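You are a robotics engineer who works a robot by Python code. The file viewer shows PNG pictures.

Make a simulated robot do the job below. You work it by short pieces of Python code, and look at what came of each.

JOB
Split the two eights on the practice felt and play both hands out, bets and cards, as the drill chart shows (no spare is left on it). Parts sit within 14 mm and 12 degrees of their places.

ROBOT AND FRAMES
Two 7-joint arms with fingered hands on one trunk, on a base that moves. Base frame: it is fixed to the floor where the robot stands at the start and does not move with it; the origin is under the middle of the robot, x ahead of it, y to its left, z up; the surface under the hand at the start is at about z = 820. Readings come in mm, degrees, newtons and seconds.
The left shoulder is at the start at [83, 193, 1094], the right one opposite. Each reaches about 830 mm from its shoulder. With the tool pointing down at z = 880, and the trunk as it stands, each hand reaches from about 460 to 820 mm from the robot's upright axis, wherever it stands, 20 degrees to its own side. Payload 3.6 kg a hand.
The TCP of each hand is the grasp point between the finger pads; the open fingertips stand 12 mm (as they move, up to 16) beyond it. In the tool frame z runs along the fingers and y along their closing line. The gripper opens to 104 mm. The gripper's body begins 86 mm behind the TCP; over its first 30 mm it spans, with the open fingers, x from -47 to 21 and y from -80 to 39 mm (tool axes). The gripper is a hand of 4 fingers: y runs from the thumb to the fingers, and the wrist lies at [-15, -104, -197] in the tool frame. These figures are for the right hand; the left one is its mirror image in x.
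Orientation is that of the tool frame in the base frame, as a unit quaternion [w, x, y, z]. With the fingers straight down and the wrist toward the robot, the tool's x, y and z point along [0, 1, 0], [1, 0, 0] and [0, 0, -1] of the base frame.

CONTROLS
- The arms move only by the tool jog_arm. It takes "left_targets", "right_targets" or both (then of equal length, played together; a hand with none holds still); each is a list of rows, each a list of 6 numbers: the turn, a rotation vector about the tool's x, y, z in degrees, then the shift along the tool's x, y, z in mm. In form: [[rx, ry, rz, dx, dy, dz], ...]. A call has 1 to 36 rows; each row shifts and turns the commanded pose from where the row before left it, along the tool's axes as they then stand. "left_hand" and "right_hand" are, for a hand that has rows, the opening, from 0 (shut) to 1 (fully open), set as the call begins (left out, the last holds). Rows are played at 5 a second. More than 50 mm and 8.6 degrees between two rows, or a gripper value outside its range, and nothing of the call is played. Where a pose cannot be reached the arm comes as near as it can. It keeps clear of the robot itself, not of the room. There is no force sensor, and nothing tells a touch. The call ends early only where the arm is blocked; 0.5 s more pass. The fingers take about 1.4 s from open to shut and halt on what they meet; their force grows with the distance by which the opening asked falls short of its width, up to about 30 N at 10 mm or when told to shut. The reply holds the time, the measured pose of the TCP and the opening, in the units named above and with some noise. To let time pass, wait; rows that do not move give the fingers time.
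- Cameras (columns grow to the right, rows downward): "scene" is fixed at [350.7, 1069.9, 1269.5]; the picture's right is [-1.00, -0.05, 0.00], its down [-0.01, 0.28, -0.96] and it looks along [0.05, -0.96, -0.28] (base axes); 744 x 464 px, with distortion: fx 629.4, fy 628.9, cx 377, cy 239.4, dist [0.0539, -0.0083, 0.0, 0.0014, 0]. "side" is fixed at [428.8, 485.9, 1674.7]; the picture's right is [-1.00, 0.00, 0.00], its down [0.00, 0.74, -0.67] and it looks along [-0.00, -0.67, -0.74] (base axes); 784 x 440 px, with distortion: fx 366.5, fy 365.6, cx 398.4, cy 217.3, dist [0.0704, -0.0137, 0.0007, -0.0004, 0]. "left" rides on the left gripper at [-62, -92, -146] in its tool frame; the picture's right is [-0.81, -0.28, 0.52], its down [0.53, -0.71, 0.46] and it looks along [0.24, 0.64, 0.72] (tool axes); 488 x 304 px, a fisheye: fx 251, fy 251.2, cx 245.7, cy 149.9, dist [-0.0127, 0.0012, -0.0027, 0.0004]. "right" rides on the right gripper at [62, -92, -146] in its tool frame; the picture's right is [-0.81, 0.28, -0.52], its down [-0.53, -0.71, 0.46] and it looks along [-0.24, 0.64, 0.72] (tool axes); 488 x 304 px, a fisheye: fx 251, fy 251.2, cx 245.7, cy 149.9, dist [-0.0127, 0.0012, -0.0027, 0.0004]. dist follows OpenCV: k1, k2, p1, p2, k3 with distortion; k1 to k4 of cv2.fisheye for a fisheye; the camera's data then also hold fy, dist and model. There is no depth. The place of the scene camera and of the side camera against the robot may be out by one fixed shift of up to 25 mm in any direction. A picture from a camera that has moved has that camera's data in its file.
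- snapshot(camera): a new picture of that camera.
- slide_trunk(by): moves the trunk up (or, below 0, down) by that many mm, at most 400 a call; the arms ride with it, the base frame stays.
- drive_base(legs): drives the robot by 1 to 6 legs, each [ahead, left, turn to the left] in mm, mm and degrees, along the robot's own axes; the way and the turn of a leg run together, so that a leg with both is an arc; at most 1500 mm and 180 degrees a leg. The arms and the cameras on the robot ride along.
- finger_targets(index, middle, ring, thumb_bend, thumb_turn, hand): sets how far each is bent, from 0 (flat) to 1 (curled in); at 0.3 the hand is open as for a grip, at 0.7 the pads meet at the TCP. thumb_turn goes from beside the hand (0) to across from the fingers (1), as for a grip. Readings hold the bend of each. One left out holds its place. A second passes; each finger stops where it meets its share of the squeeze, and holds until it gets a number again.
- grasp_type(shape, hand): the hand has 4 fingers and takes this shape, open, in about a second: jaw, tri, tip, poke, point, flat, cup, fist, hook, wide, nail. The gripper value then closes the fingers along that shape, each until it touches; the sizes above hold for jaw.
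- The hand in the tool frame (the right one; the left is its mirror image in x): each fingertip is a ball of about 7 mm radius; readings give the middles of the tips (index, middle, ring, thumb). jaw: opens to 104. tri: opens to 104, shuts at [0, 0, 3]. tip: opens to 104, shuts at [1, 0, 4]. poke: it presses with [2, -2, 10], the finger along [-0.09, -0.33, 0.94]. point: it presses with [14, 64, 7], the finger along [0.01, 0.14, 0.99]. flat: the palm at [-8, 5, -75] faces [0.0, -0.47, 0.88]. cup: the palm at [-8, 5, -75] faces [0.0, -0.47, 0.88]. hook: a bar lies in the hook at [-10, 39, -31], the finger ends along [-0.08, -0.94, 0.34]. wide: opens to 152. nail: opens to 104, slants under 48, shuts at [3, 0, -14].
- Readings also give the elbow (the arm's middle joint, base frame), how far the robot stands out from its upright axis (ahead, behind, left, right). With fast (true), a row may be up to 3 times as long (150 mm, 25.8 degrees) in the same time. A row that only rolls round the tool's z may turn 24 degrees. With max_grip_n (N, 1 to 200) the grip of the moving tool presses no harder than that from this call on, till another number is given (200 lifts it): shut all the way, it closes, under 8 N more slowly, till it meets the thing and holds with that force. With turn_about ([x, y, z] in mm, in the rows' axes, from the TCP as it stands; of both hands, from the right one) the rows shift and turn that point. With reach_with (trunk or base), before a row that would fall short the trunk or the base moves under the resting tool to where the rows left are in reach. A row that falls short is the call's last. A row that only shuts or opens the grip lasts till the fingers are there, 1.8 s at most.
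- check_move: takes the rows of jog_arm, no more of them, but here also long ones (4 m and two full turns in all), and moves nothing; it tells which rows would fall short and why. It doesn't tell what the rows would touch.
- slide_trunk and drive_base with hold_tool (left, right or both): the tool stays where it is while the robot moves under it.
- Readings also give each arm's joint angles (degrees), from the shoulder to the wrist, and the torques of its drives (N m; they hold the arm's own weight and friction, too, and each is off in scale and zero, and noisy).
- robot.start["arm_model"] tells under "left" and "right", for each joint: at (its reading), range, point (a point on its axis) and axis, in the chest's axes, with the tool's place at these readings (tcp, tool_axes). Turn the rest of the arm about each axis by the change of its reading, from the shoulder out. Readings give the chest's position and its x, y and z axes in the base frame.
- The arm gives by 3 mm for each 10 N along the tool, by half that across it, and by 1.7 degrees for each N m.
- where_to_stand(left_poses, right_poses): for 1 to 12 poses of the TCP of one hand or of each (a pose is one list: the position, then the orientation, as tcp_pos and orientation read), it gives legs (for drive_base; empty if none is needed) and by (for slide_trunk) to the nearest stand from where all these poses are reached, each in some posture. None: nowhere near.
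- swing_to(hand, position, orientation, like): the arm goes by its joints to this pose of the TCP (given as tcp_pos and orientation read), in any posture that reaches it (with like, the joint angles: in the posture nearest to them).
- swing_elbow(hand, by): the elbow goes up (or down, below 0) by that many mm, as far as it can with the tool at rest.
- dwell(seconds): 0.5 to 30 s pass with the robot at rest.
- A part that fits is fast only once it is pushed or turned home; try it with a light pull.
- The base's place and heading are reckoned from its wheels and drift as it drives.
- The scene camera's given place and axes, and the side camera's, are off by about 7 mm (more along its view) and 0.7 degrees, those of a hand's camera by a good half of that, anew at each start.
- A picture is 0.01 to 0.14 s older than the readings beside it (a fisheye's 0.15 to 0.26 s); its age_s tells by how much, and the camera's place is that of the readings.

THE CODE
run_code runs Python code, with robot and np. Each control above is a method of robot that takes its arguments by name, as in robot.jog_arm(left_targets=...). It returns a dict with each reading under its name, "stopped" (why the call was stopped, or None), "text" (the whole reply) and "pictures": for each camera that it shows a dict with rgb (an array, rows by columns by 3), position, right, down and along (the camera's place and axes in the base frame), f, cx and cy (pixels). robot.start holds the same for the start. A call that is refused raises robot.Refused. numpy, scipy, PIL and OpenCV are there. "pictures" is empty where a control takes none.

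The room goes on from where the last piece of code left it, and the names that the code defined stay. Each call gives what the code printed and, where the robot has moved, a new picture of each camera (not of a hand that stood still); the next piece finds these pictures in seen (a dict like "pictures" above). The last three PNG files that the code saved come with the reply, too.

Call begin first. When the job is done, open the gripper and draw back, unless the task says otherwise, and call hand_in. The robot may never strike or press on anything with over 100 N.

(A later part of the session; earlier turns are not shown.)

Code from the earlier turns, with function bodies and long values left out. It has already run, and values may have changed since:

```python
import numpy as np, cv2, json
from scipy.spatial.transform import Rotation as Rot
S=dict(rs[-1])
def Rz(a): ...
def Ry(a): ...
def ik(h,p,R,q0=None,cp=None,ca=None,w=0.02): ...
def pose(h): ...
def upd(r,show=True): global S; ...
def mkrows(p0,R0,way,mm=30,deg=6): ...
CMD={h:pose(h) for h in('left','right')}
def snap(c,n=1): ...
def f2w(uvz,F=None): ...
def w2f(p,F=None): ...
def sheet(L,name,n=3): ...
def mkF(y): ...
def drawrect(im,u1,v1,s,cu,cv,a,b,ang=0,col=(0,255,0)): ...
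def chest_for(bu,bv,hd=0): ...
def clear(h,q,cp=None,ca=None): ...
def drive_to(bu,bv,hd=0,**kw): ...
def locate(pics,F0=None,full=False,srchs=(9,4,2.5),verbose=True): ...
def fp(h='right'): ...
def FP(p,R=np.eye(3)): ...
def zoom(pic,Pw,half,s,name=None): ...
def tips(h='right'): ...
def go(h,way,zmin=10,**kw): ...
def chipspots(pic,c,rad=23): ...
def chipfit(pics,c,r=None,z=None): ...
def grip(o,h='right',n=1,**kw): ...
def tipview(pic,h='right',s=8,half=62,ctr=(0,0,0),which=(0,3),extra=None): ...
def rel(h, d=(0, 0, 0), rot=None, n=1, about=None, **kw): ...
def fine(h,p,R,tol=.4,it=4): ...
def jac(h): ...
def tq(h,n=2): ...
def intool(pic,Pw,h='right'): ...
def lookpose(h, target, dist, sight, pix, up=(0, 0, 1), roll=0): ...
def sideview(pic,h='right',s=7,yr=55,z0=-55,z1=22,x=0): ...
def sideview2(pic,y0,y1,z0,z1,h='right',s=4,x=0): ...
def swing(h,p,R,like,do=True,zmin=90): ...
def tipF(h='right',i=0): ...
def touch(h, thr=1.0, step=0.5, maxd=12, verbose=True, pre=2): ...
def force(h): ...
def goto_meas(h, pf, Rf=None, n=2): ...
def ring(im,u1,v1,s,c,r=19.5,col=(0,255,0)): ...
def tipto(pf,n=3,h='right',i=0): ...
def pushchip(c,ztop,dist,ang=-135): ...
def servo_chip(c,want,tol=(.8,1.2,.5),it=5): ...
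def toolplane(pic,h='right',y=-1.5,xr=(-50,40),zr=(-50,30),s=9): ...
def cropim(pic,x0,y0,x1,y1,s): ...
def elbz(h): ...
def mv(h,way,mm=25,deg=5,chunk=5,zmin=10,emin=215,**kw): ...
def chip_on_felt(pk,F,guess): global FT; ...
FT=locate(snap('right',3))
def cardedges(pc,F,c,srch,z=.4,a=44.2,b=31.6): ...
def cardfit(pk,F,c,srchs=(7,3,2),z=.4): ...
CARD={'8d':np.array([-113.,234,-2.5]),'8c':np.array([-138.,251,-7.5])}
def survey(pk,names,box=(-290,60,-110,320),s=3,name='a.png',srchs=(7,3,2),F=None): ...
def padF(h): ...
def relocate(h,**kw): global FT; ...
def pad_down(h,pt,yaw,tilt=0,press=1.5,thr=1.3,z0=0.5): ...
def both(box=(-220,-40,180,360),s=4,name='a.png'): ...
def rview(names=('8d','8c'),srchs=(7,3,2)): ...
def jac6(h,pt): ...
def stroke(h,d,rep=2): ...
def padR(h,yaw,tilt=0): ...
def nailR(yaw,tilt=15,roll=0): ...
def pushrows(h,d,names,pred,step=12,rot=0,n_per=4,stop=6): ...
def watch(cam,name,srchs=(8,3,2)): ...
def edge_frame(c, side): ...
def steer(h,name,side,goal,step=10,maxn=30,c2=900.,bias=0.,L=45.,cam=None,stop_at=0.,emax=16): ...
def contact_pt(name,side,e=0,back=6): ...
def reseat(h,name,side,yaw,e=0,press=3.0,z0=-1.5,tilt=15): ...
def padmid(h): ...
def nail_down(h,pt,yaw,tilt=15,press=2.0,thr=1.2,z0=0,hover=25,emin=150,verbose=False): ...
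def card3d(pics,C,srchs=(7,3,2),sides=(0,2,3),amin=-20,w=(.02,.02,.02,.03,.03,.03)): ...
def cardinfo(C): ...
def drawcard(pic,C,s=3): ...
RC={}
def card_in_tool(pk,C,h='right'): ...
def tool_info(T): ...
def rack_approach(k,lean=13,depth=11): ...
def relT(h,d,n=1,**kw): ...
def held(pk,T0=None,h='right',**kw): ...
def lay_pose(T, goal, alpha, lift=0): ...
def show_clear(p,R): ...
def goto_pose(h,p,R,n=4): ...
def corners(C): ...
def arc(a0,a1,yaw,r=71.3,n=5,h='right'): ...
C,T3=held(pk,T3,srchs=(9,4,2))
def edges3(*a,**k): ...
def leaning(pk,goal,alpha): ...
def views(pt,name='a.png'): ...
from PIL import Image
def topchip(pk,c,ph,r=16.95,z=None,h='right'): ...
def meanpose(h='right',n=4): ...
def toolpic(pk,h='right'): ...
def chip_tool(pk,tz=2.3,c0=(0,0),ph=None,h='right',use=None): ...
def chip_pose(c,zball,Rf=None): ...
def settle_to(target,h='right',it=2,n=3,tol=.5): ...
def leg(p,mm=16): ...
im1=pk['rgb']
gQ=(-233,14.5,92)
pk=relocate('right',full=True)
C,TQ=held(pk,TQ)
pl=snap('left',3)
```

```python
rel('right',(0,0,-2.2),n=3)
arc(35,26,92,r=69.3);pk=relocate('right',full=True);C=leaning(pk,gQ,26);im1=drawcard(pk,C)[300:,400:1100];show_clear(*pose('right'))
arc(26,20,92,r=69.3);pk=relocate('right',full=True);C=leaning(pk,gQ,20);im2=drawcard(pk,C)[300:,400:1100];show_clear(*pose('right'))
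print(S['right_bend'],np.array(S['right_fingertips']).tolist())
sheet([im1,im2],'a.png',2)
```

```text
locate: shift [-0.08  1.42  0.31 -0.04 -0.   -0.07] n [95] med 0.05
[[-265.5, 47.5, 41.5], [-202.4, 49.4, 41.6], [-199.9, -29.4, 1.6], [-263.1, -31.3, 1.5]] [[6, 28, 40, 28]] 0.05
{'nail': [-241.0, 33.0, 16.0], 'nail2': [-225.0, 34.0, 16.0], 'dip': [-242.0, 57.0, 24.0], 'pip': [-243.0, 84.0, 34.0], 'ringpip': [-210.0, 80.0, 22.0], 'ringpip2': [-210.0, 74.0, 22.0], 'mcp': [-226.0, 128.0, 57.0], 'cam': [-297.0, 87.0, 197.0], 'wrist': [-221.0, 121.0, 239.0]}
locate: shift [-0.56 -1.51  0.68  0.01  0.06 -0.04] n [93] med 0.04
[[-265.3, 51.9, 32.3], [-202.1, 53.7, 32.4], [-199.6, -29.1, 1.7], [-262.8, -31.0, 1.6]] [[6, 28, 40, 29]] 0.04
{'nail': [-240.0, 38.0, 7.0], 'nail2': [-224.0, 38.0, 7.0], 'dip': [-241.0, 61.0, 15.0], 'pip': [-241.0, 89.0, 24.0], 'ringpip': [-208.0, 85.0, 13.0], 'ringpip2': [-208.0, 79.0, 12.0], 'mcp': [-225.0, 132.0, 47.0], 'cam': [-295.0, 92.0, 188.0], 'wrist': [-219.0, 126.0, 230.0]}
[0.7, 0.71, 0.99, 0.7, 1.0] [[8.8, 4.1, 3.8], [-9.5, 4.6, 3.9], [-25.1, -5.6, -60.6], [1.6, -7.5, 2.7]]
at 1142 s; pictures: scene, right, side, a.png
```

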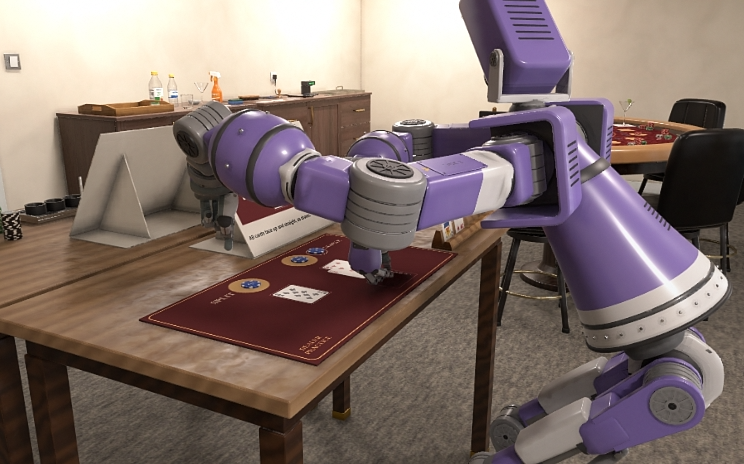

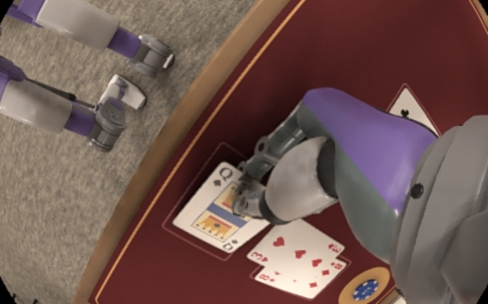

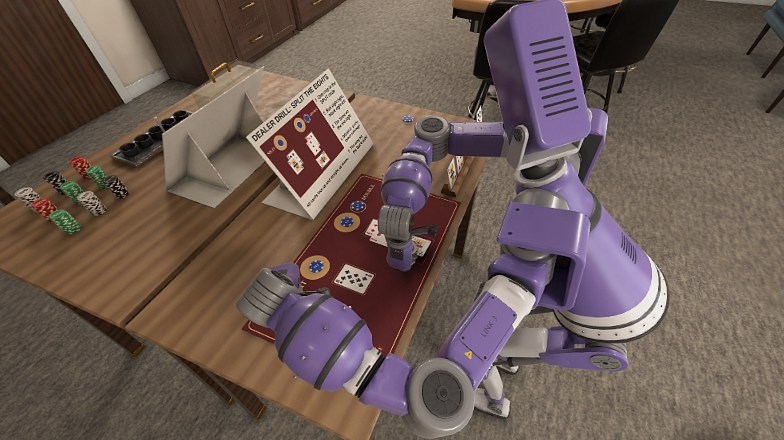

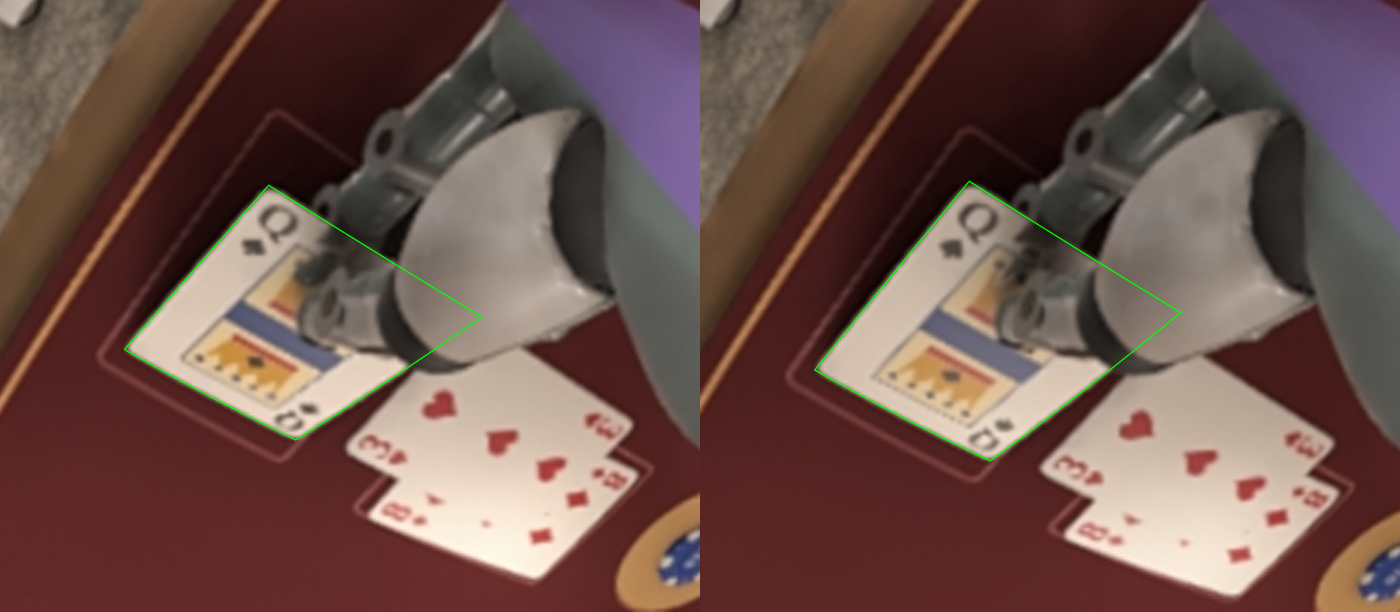

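```python
upd(robot.finger_targets(thumb_bend=0.58,hand='right'))
rel('right',(-1,32,0),n=5)
pk=snap('right',1);im1=cv2.resize(pk['rgb'],None,fx=3,fy=3,interpolation=cv2.INTER_CUBIC)[300:,300:1100]
rel('right',(0,12,8),n=2);rel('right',(0,0,50),n=4);upd(robot.dwell(seconds=.6))
pk=snap('right',3);CARD['Q']=np.array([-233,8,90.]);F=survey(pk,['Q','3','8d'],box=(-295,-20,-110,110),s=4,name='b.png',srchs=(10,4,2))
Image.fromarray(im1).save('a.png')
```

```text
locate: shift [ 0.19  0.3  -0.79  0.04 -0.   -0.04] n [114] med 0.03
Q [-230.9    8.    91.7] [17, 28, 40, 30] off target [2.1 0.4 1.7]
3 [-138.4    6.1   -1.2] [7, 10, 8, 10] off target [ 1.6 -1.9 -1.2]
8d [-113.9  -12.6    2.3] [28, 8, 9, 40] off target [ 1.1 -2.6  2.3]
at 1148 s; pictures: scene, right, side, b.png, a.png
```

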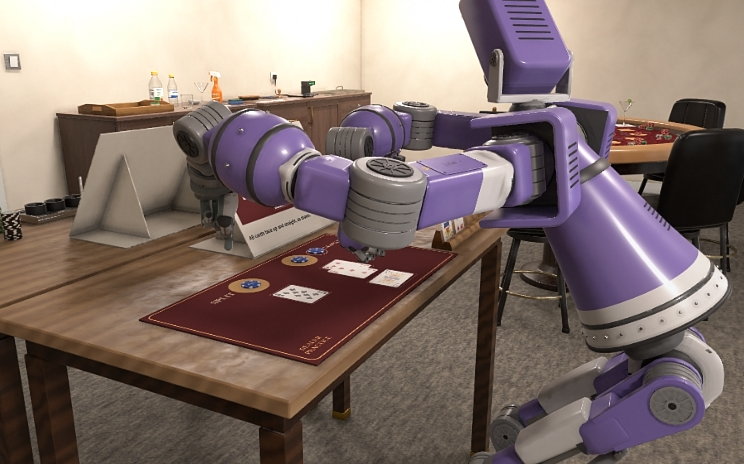

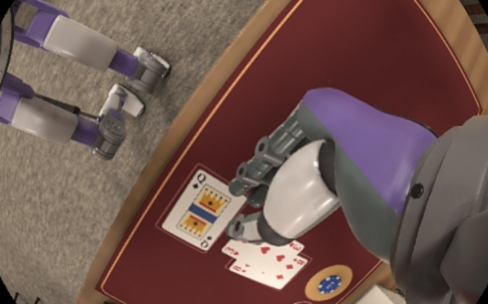

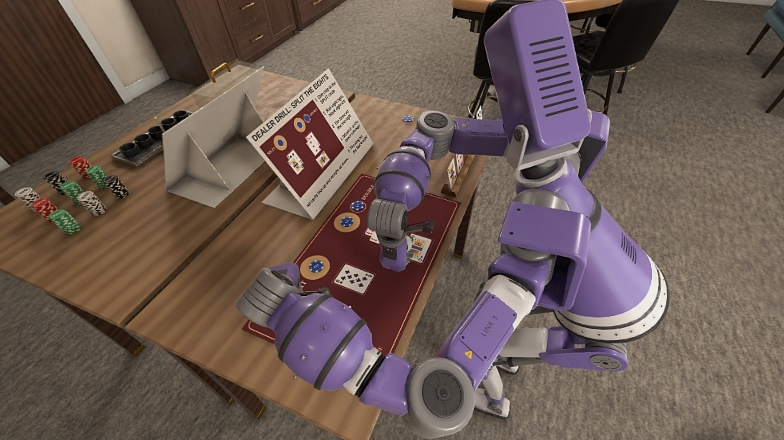

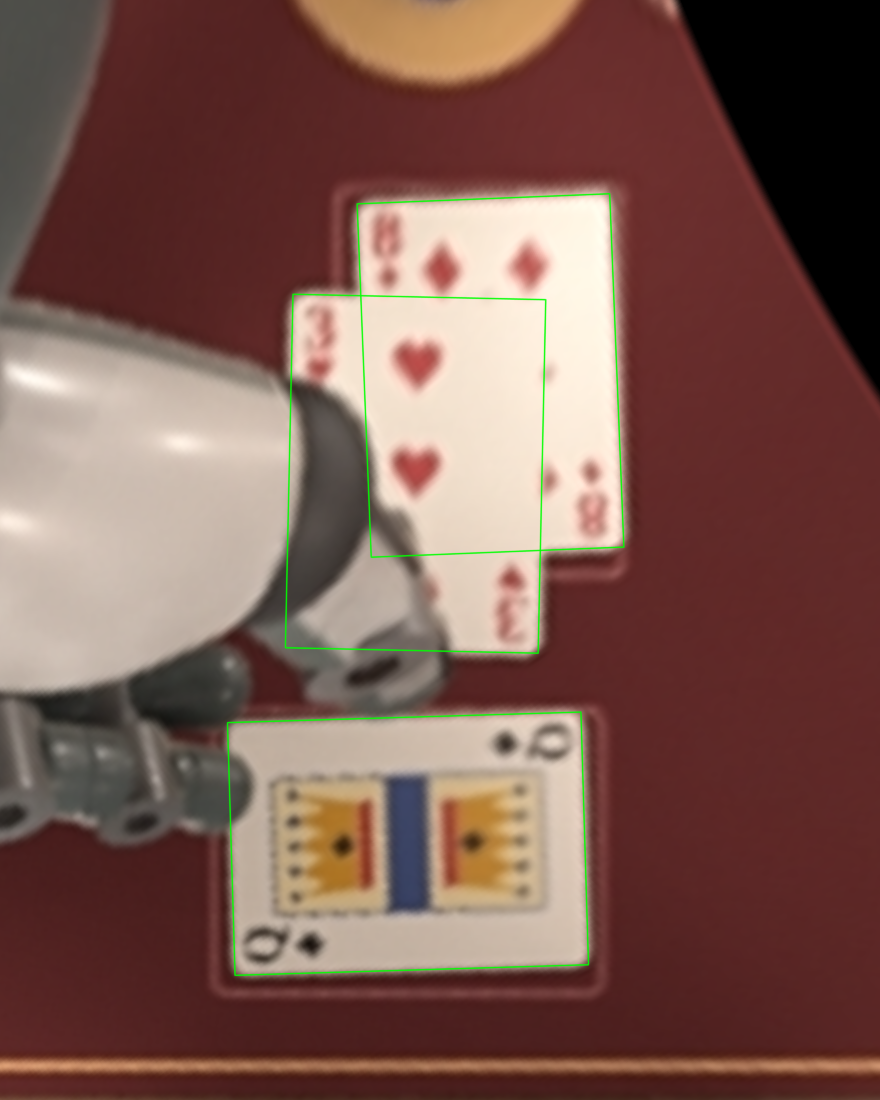

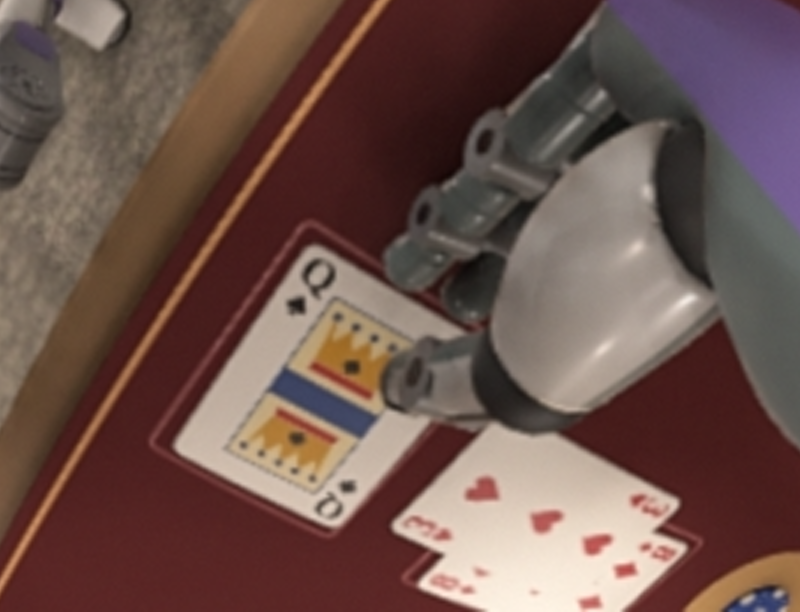

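```python
mv('right',[FP((-200,0,150),Rz(63)@Ry(40)),FP((-140,-180,170),Rz(25)@Ry(18))],emin=215)
grip(0.3,n=6,max_grip_n=3)
print(S['text'])
print(w2f(np.r_[S['robot x, y, heading'][:2],0]).round())
```

```text
right err [-1.6 -0.8  2.4] [ 0.  -0.2  0.2] q [138.6, 51.0, -83.9, 119.4, 94.0, -87.0, 44.2] elb [-290. -468.  331.]
grip 0.3 32.1 [0.58, 0.58, 0.95, 0.58, 1.0] [9.0, 23.5, 4.3] [0.2, -23.9, 3.0]
time_s: 1154.4
left_tcp_pos: [632.6, 92.1, 962.6]
left_orientation: [0.002, 0.99, 0.139, -0.001]
left_opening: 0.0
left_shape: poke
left_bend: [0.71, 0.93, 0.95, 1.0, 1.0]
left_fingertips: [[-3.0, 0.2, 2.5], [8.3, -3.4, -46.4], [24.8, -6.7, -55.0], [-6.2, -3.1, -40.8]]
left_joint angles: [110.9, 80.9, -63.8, 90.2, 112.4, -75.8, -41.0]
left_joint torques: [8.26, 3.5, 8.42, -0.03, 0.6, 0.6, 0.13]
left_elbow: [368.3, 326.7, 1090.2]
right_tcp_pos: [368.7, -361.2, 996.8]
right_orientation: [-0.107, 0.691, 0.706, -0.112]
right_opening: 32.1
right_shape: tri
right_bend: [0.58, 0.58, 0.95, 0.58, 1.0]
right_fingertips: [[9.0, 23.5, 4.3], [-8.3, 23.3, 4.5], [-24.3, -7.0, -55.1], [0.2, -23.9, 3.0]]
right_joint angles: [138.5, 50.9, -83.9, 119.4, 94.0, -87.1, 44.2]
right_joint torques: [11.99, -1.53, 7.6, -2.48, -0.06, 0.26, -0.07]
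right_elbow: [117.8, -562.0, 1154.2]
right joints allow a turn about the tool's z of: [160.0, -150.0]
trunk travel left (down, up): [-325.0, 211.0]
robot x, y, heading: [19.4, -62.8, -24.3]
stands out: [552.0, 279.0, 588.0, 481.0]
chest position: [79.8, -88.3, 1104.7]
chest axes: [[0.7643, -0.3446, -0.5451], [0.4111, 0.9116, 0.0], [0.4969, -0.224, 0.8384]]
[-584.  -50. -824.]
at 1154 s; pictures: scene, right, side
```

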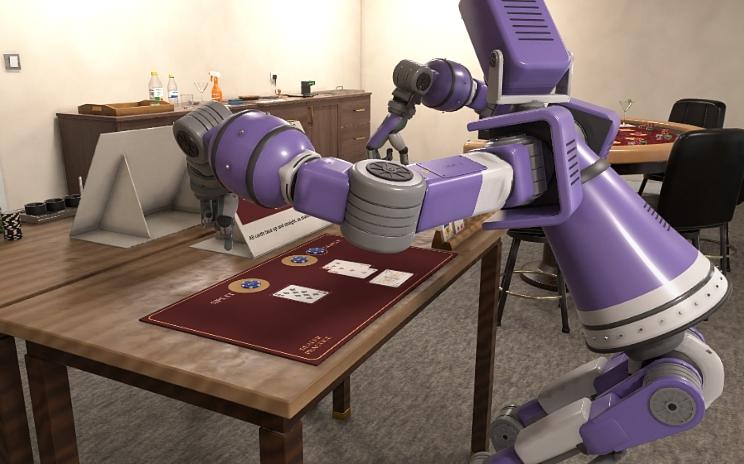

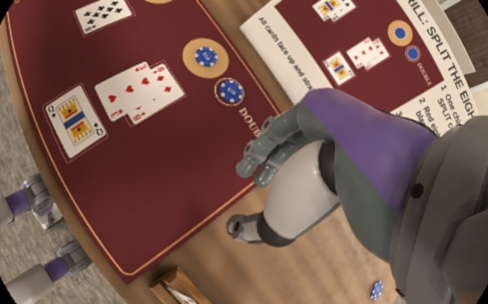

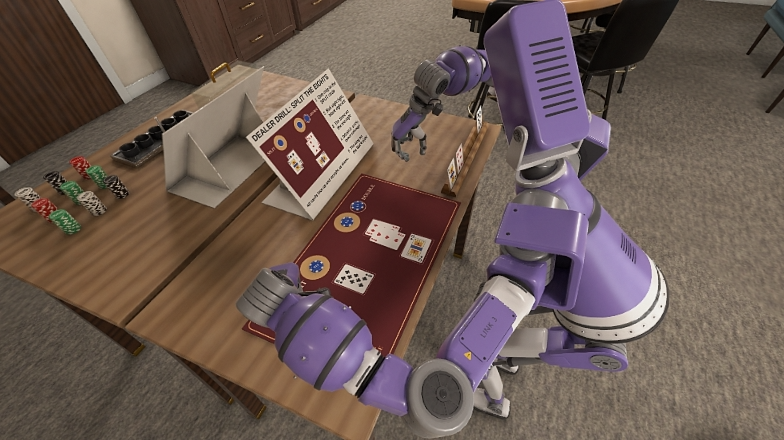

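```python
pk=relocate('right',full=True)
KF=dict(o=w2f(RC['K']['o']),R=FT['R'].T@RC['K']['R']);print(KF['o'].round(1))
r=drive_to(-577,120);print(r['stopped'])
pk=relocate('right',full=True,srchs=(14,7,3))
pk=relocate('right',full=True)
RC['K']=dict(o=f2w(KF['o']),R=FT['R']@KF['R'])
F=survey(pk,['Q','3','8d','8c'],box=(-295,60,-130,260),s=2.5,name='a.png')
R=FP((0,0,0),Ry(13))[1];top=RC['K']['o']+RC['K']['R'][:,0]*44.2
gK=(-140+7,188,1)
way=[FP((-150,-200,175),Ry(13)),(top-R[:,2]*50,R),(top+R[:,2]*13,R),(top-R[:,2]*50,R),FP((-140,-200,175),Ry(13)),FP((-130,0,160),Ry(30)),lay_pose(TQ,gK,35,50),lay_pose(TQ,gK,35,0)]
way.append((way[-1][0]+FT['R']@np.array([55,0,-15]),way[-1][1]))
q=np.array(S['right_joint angles'],float);p0,R0=CMD['right']
for (p1,R1) in way:
    rv=Rot.from_matrix(R1@R0.T).as_rotvec()
    for s in np.linspace(0,1,7)[1:]:
        q,e=ik('right',p0+(p1-p0)*s,Rot.from_rotvec(rv*s).as_matrix()@R0,q)
    print('  ',w2f(p1).round(),q,e,clear('right',q));p0,R0=p1,R1
print(robot.check_move(right_targets=mkrows(*CMD['right'],way,120,25))['text'])
```

```text
locate: shift [ 1.03  0.22 -1.55 -0.09  0.05  0.09] n [151] med 0.07
[-239.3 -282.2   46.3]
[[5.058326730862863, 171.46609119627217, 0]] [95.4, 93.8, -24.8]
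None
locate: shift [-1.79 -1.3  -0.32 -0.07 -0.   -0.13] n [158] med 0.07
locate: shift [ 0.01 -0.1  -0.06 -0.01  0.   -0.  ] n [159] med 0.08
locate: shift [ 0. -0. -0.  0.  0.  0.] n [159] med 0.08
Q [-230.9    7.8   91.6] [28, 28, 40, 40] off target [2.1 0.2 1.6]
3 [-138.5    6.1   -1. ] [6, 28, 40, 11] off target [ 1.5 -1.9 -1. ]
8d [-113.6  -12.7    2.5] [28, 8, 9, 40] off target [ 1.4 -2.7  2.5]
8c [-115.5  170.3   -0.5] [28, 28, 40, 40] off target [-0.5  0.3 -0.5]
   [-150. -200.  175.] [139.7  81.5 -83.6 122.   88.8 -89.5  39.8] 0.0 (array([-428., -377.,  296.]), array([-207., -215.,  391.]))
   [-218. -282.  138.] [138.3 102.4 -85.6 125.9  89.3 -85.3  22.9] 0.0 (array([-537., -382.,  264.]), array([-275., -297.,  354.]))
   [-232. -282.   77.] [133.9 107.9 -93.9 130.3  82.6 -74.6  22.6] 0.0 (array([-565., -377.,  257.]), array([-289., -297.,  292.]))
   [-218. -282.  138.] [138.3 102.4 -85.6 125.9  89.3 -85.3  22.9] 0.0 (array([-537., -382.,  264.]), array([-275., -297.,  354.]))
   [-140. -200.  175.] [139.8  80.  -84.3 120.   88.3 -89.   39.3] 0.0 (array([-420., -375.,  298.]), array([-197., -215.,  391.]))
   [-130.    0.  160.] [137.9  43.  -87.5 109.7  98.  -95.3  66.5] 0.0 (array([-258., -266.,  336.]), array([-122.,  -15.,  383.]))
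   [-116.  187.   90.] [126.8   4.8 -90.8  69.4 105.9 -96.7  64.1] 0.0 (array([-182.,  -73.,  291.]), array([-29., 173., 296.]))
   [-116.  187.   40.] [122.3   4.7 -93.5  69.4 102.7 -92.4  63.2] 0.0 (array([-182.,  -72.,  265.]), array([-29., 173., 246.]))
   [-61. 187.  25.] [120.6  -4.3 -94.5  45.1 101.5 -94.2  48. ] 0.0 (array([-186.,  -23.,  255.]), array([ 26., 173., 231.]))
every row is in reach
right fingertips at the last pose, as now bent (base frame): [[605.0, -55.0, 827.0], [598.0, -71.0, 827.0], [616.0, -96.0, 888.0], [575.0, -51.0, 864.0]]
at 1158 s; pictures: scene, right, left, side, a.png
```

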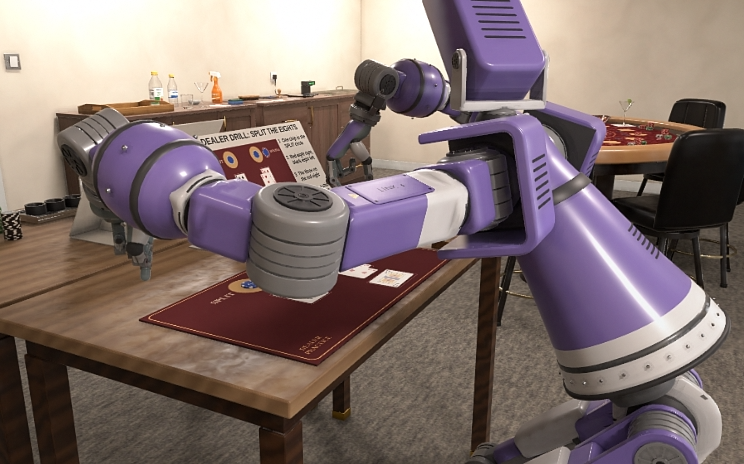

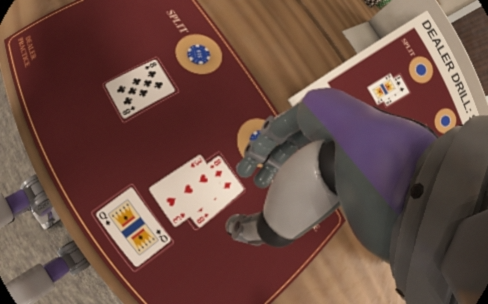

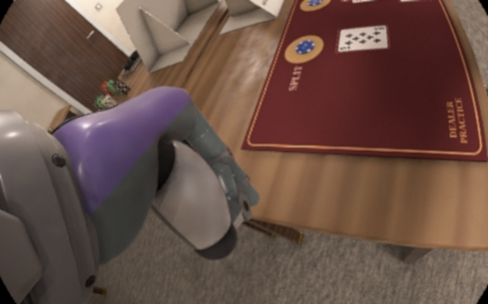

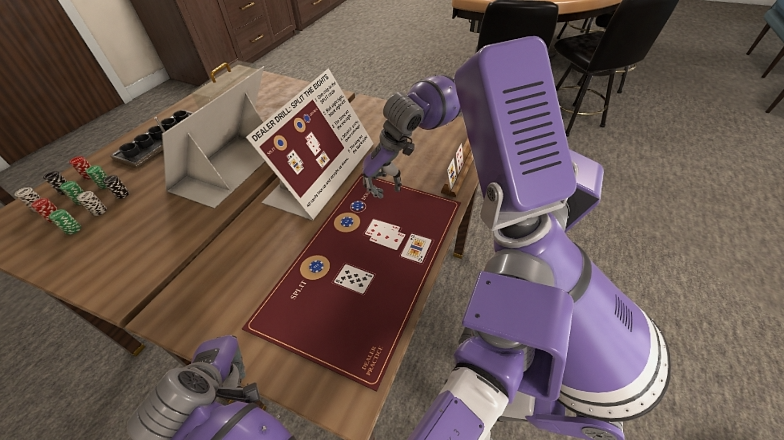

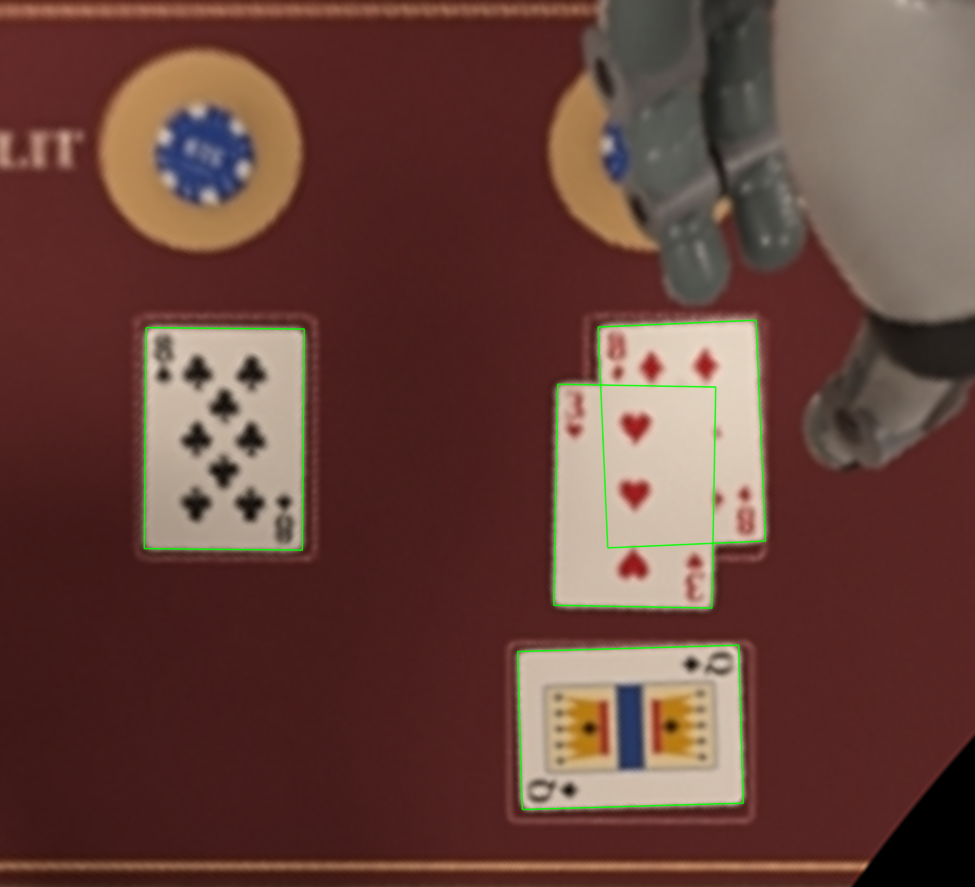

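```python
mv('right',FP((-150,-200,175),Ry(13)));pk0=relocate('right',full=True)
RC['K']=dict(o=f2w(KF['o']),R=FT['R']@KF['R'])
R=FP((0,0,0),Ry(13))[1];top=RC['K']['o']+RC['K']['R'][:,0]*44.2
mv('right',(top-R[:,2]*60+FT['R']@np.array([-25,-20,0]),R));upd(robot.dwell(seconds=.6));pa=snap('right',3)
mv('right',(top-R[:,2]*60,R));upd(robot.dwell(seconds=.6));pb=snap('right',3)
mv('right',(top-R[:,2]*20,R),mm=10);upd(robot.dwell(seconds=.6));pc_=snap('right',3)
print('prior',tool_info(card_in_tool(pc_,RC['K'])))
C2,n,e=card3d([pa,pb,pc_],RC['K'],w=(.3,.3,.3,3,3,3));print(tool_info(card_in_tool(pc_,C2)),n,e,corners(C2))
sheet([drawcard(p,C2)[300:,400:1100] for p in (pa,pb,pc_)],'a.png',3)
```

```text
right err [-1.4  0.3  0.6] [ 0. -0. -0.] q [135.6, 81.6, -79.3, 121.9, 88.5, -90.0, 39.6] elb [-427. -380.  294.]
locate: shift [ 0.56  0.2  -0.19 -0.2  -0.31  0.21] n [181] med 0.13
right err [-1.5 -0.1  1.5] [0.2 0.1 0.1] q [136.9, 106.4, -79.8, 125.1, 92.7, -88.6, 18.3] elb [-557. -380.  255.]
right err [ 1.7 -1.6 -0.2] [0.2 0.2 0.2] q [135.2, 100.6, -80.0, 124.5, 90.9, -87.3, 23.4] elb [-527. -384.  264.]
right err [ 2.2 -1.3 -0.1] [0.1 0.1 0.2] q [131.2, 104.5, -84.0, 128.1, 87.4, -80.1, 23.4] elb [-547. -385.  260.]
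prior ('top mid', array([ 0.4, -2.5, 20. ]), 'bottom mid', array([  0.4,  -3.3, 108.3]), 'left dir', array([ 0.999, -0.046, -0.   ]))
('top mid', array([-2.3, -2.6, 14.9]), 'bottom mid', array([ -2.2,  -3.5, 103.3]), 'left dir', array([ 0.999, -0.033, -0.001])) [[28, 0, 30, 30], [20, 0, 30, 17], [22, 0, 30, 0]] 0.2 [[-229.0, -253.3, 94.5], [-226.8, -316.5, 93.9], [-247.7, -316.4, 8.0], [-250.0, -253.3, 8.6]]
at 1168 s; pictures: scene, right, side
```

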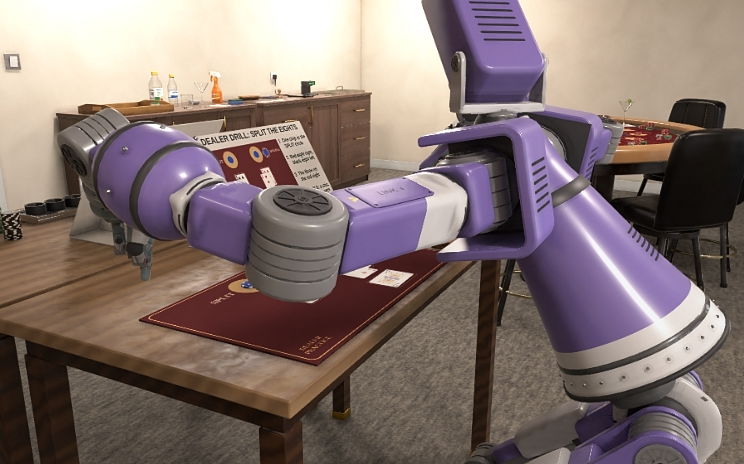

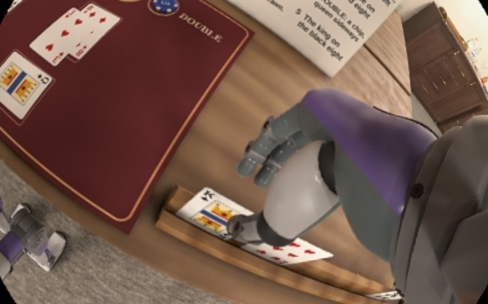

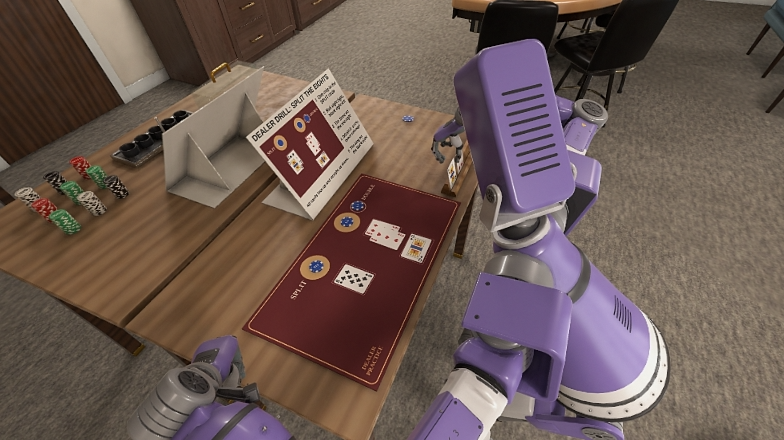

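```python
for p in (pa,pb,pc_): Fx=locate(p,full=True)
RK=dict(o=f2w(KF['o'],Fx),R=Fx['R']@KF['R']);print(tool_info(card_in_tool(pc_,RK)))
sheet([drawcard(p,C)[450:,450:950] for C in (C2,RC['K']) for p in (pa,pb,pc_)],'b.png',3)
```

```text
locate: shift [ 1.11  0.2  -0.45  0.22 -0.05 -0.02] n [85] med 0.06
locate: shift [ 0.18 -0.48 -0.56  0.07 -0.04  0.01] n [102] med 0.12
locate: shift [-0.49  0.19  0.51  0.34 -0.02  0.14] n [60] med 0.03
('top mid', array([-0.7, -1.4, 18.5]), 'bottom mid', array([ -0.9,  -2.4, 106.9]), 'left dir', array([ 0.999, -0.051,  0.001]))
at 1168 s; pictures: b.png
```

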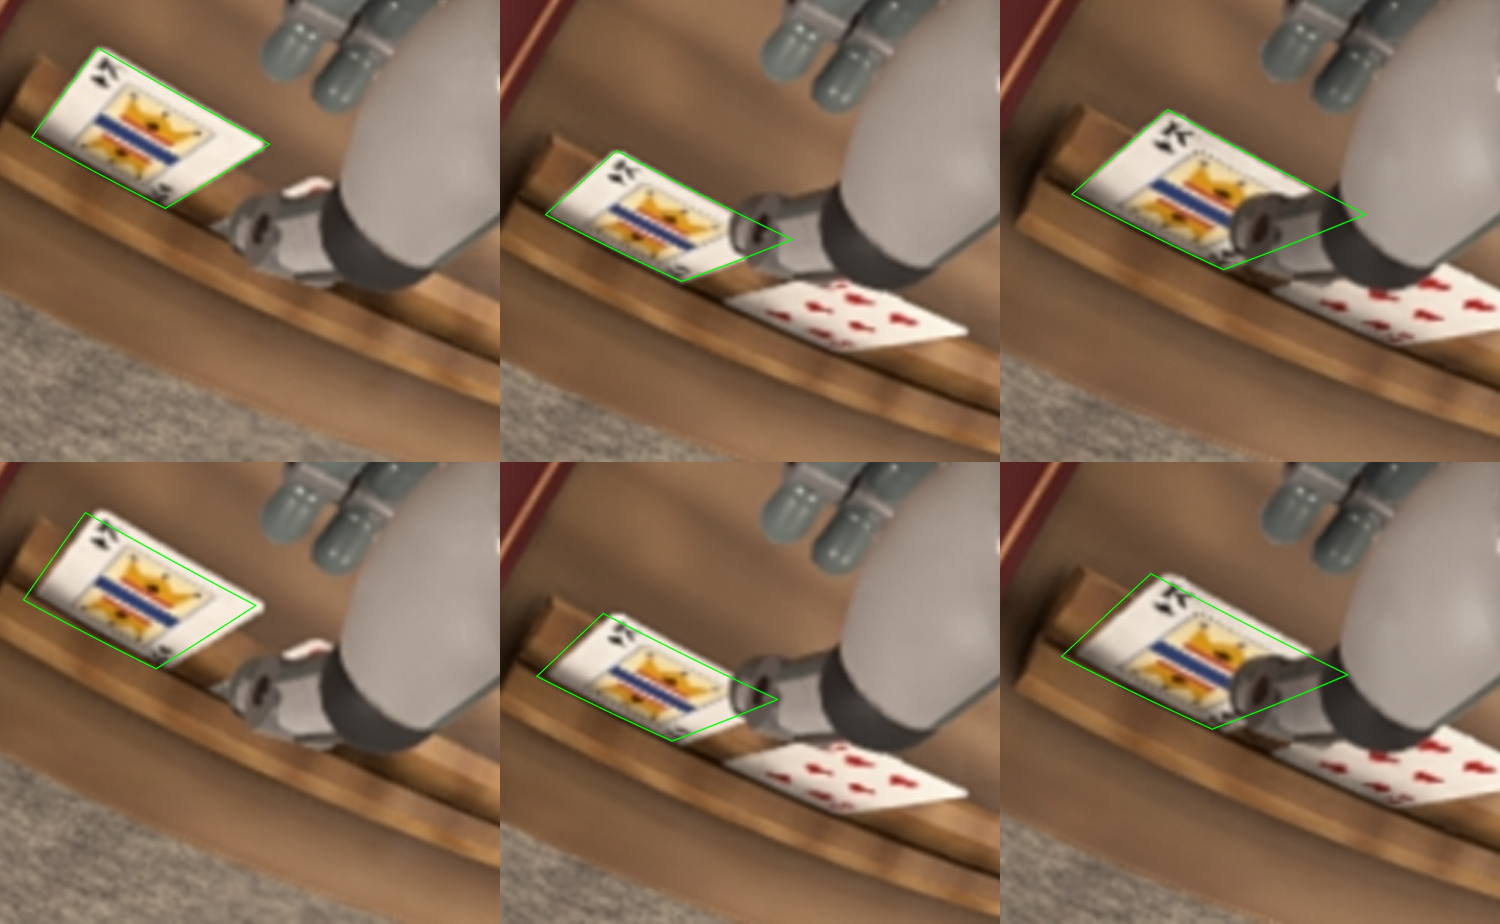

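```python
Rt=fp()[1]
rel('right',Rt@np.array([-3,-1.8,0]),Rt@Rz(-2)@Rt.T,n=2)
relT('right',(0,0,16.5+12.5),n=6);upd(robot.dwell(seconds=.6));pd=snap('right',3)
C3,n,e=card3d([pa,pb,pc_,pd],C2,w=(.3,.3,.3,3,3,3));print(tool_info(card_in_tool(pd,C3)),n,e,corners(C3))
sheet([drawcard(pd,C3)[300:,400:1100]],'a.png',1)
```

```text
('top mid', array([ -0.3,   3.4, -12.6]), 'bottom mid', array([-0.1,  2.8, 75.8]), 'left dir', array([ 1.   ,  0.   , -0.003])) [[28, 0, 30, 30], [21, 0, 30, 17], [22, 0, 30, 0], [14, 0, 30, 0]] 0.25 [[-229.0, -253.3, 94.2], [-226.9, -316.5, 93.6], [-247.9, -316.3, 7.7], [-250.0, -253.2, 8.3]]
at 1173 s; pictures: scene, right, side, a.png
```

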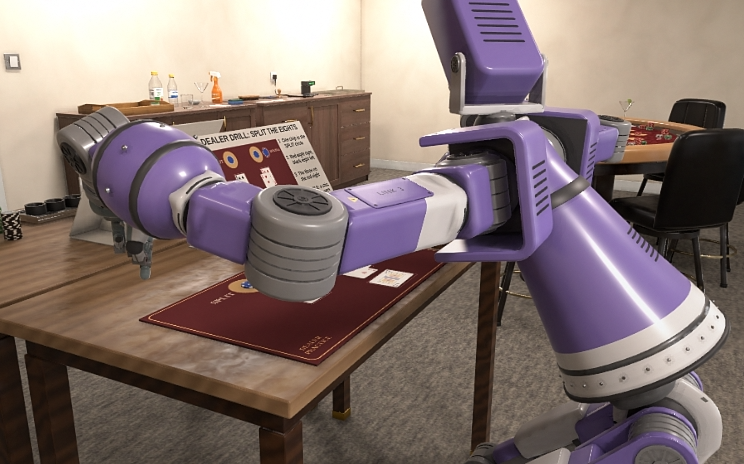

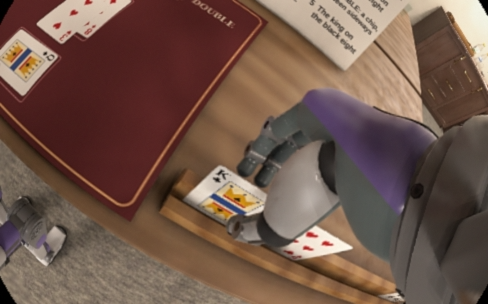

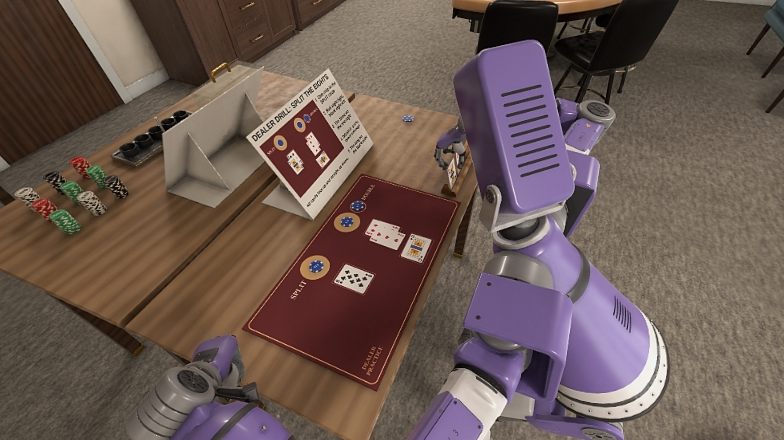

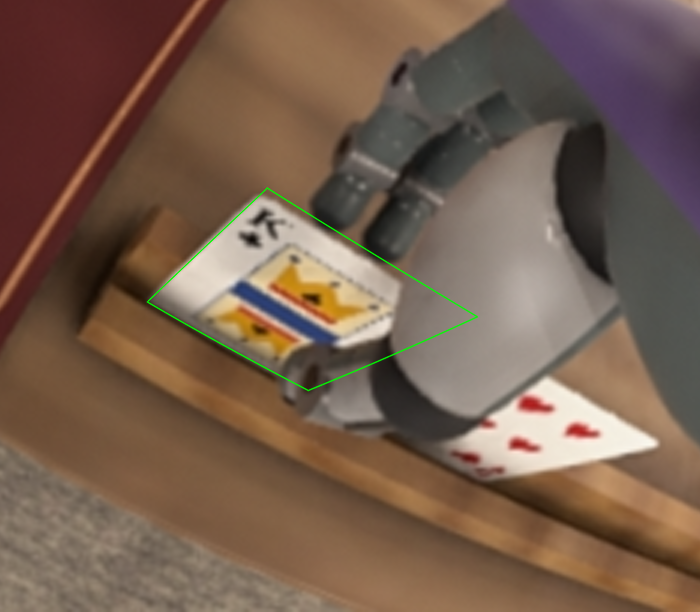

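```python
relT('right',(0,1.8,0.3),n=2)
grip(0.12,n=4);grip(0.0,n=8,max_grip_n=3)
relT('right',(0,0,-12),n=4);upd(robot.dwell(seconds=.5));pk=snap('right',2);im1=pk['rgb']
relT('right',(0,0,-28),n=5);rel('right',(5,0,25),n=3)
mv('right',FP((-140,-270,160),Ry(13)));upd(robot.dwell(seconds=.6))
pk=snap('right',3);C,TK=held(pk,TQ)
sheet([cv2.resize(im1,None,fx=3,fy=3,interpolation=cv2.INTER_CUBIC)[300:,400:1100],drawcard(pk,C)[300:,400:1100]],'a.png',2)
```

```text
grip 0.12 12.8 [0.65, 0.66, 0.95, 0.65, 1.0] [9.3, 12.9, 4.2] [-0.7, -14.1, 2.6]
grip 0.0 0.0 [0.69, 0.71, 0.99, 0.7, 1.0] [9.2, 4.0, 5.4] [0.2, -7.9, 3.7]
right err [ 1.6  2.3 -1.8] [-0.   0.3  0.3] q [125.4, 86.1, -72.7, 113.1, 87.2, -87.0, 26.0] elb [-448. -385.  283.]
('top mid', array([-0.5, -0.2, -8.6]), 'bottom mid', array([ 0.3, -3.4, 79.7]), 'left dir', array([ 1.   ,  0.013, -0.008])) [[8, 28, 40, 29]] 0.04
at 1184 s; pictures: scene, right, side, a.png
```

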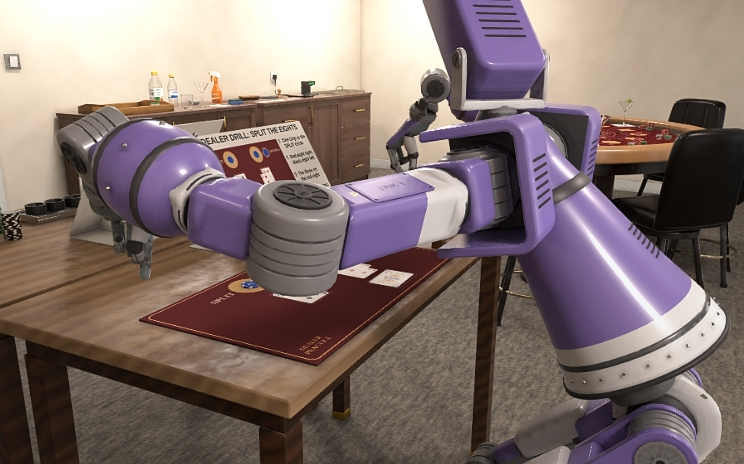

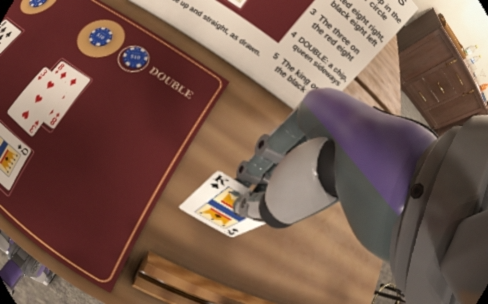

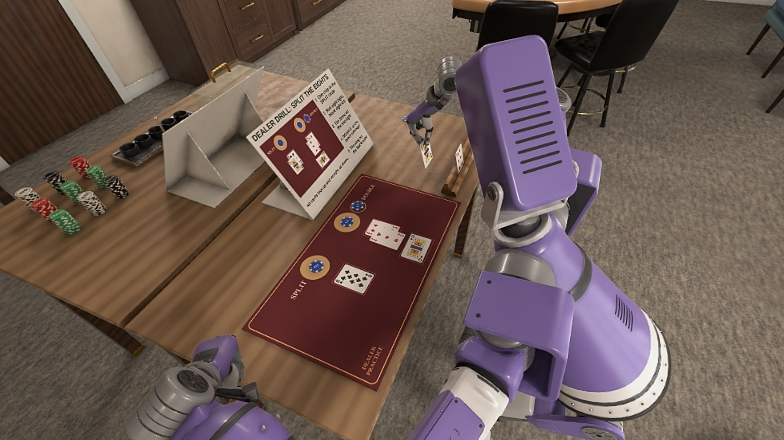

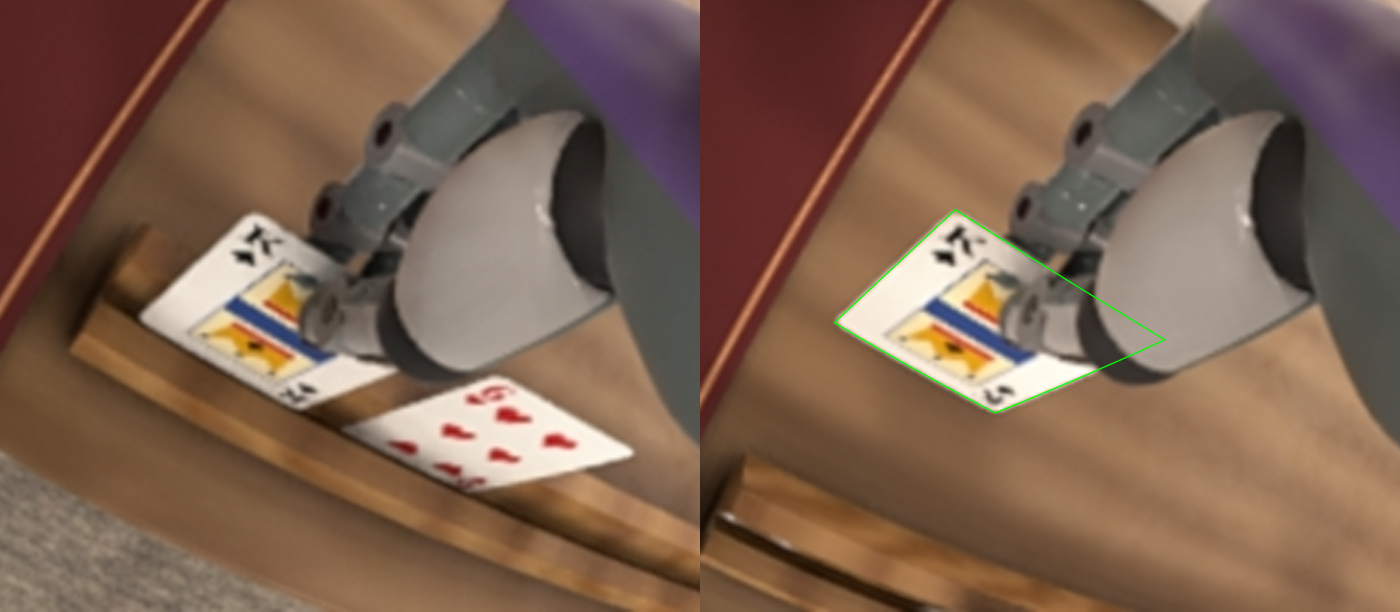

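```python
gK=(-140+6,188,0.5)
mv('right',[FP((-140,-150,165),Ry(18)),FP((-130,0,160),Ry(30))],emin=215)
mv('right',lay_pose(TK,gK,35,50),emin=205)
pk=relocate('right',full=True);C,TK=held(pk,TK);print(corners(C))
goto_pose('right',*lay_pose(TK,gK,35,15),n=6);pk=relocate('right',full=True);C,TK=held(pk,TK);print(corners(C))
show_clear(*lay_pose(TK,gK,35,0))
Image.fromarray(drawcard(pk,C,2)).save('a.png')
```

```text
right err [-0.2  0.9  2.2] [-0.2  0.1  0. ] q [126.5, 41.5, -74.9, 109.5, 92.1, -103.4, 67.3] elb [-249. -261.  300.]
right err [ 1.   0.9 -0.5] [-0.1  0.  -0.1] q [122.6, 2.1, -83.9, 63.5, 100.9, -103.2, 61.7] elb [-183.  -57.  271.]
locate: shift [ 0.86 -0.68  0.84  0.32  0.23  0.04] n [96] med 0.03
('top mid', array([ -0.8,  -1.6, -10. ]), 'bottom mid', array([ 0.3, -6.3, 78.2]), 'left dir', array([ 1.   ,  0.002, -0.012])) [[3, 28, 40, 28]] 0.06
[[-104.9, 222.6, 101.3], [-104.5, 159.4, 100.9], [-177.6, 159.2, 51.3], [-178.1, 222.4, 51.6]]
locate: shift [-1.84  0.89  0.15 -0.09 -0.05 -0.04] n [88] med 0.04
('top mid', array([ 0.1, -3.7, -9.9]), 'bottom mid', array([ 1.2, -8.5, 78.3]), 'left dir', array([ 1.   ,  0.003, -0.013])) [[1, 28, 40, 28]] 0.05
[[-106.1, 218.2, 66.0], [-105.7, 155.0, 65.9], [-178.3, 154.6, 15.4], [-178.7, 217.8, 15.6]]
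{'nail': [-114.0, 196.0, 25.0], 'nail2': [-113.0, 180.0, 25.0], 'dip': [-90.0, 196.0, 32.0], 'pip': [-62.0, 197.0, 41.0], 'ringpip': [-67.0, 164.0, 30.0], 'ringpip2': [-73.0, 164.0, 30.0], 'mcp': [-18.0, 180.0, 63.0], 'cam': [-55.0, 252.0, 204.0], 'wrist': [-20.0, 176.0, 246.0]}
at 1193 s; pictures: scene, right, side, a.png
```

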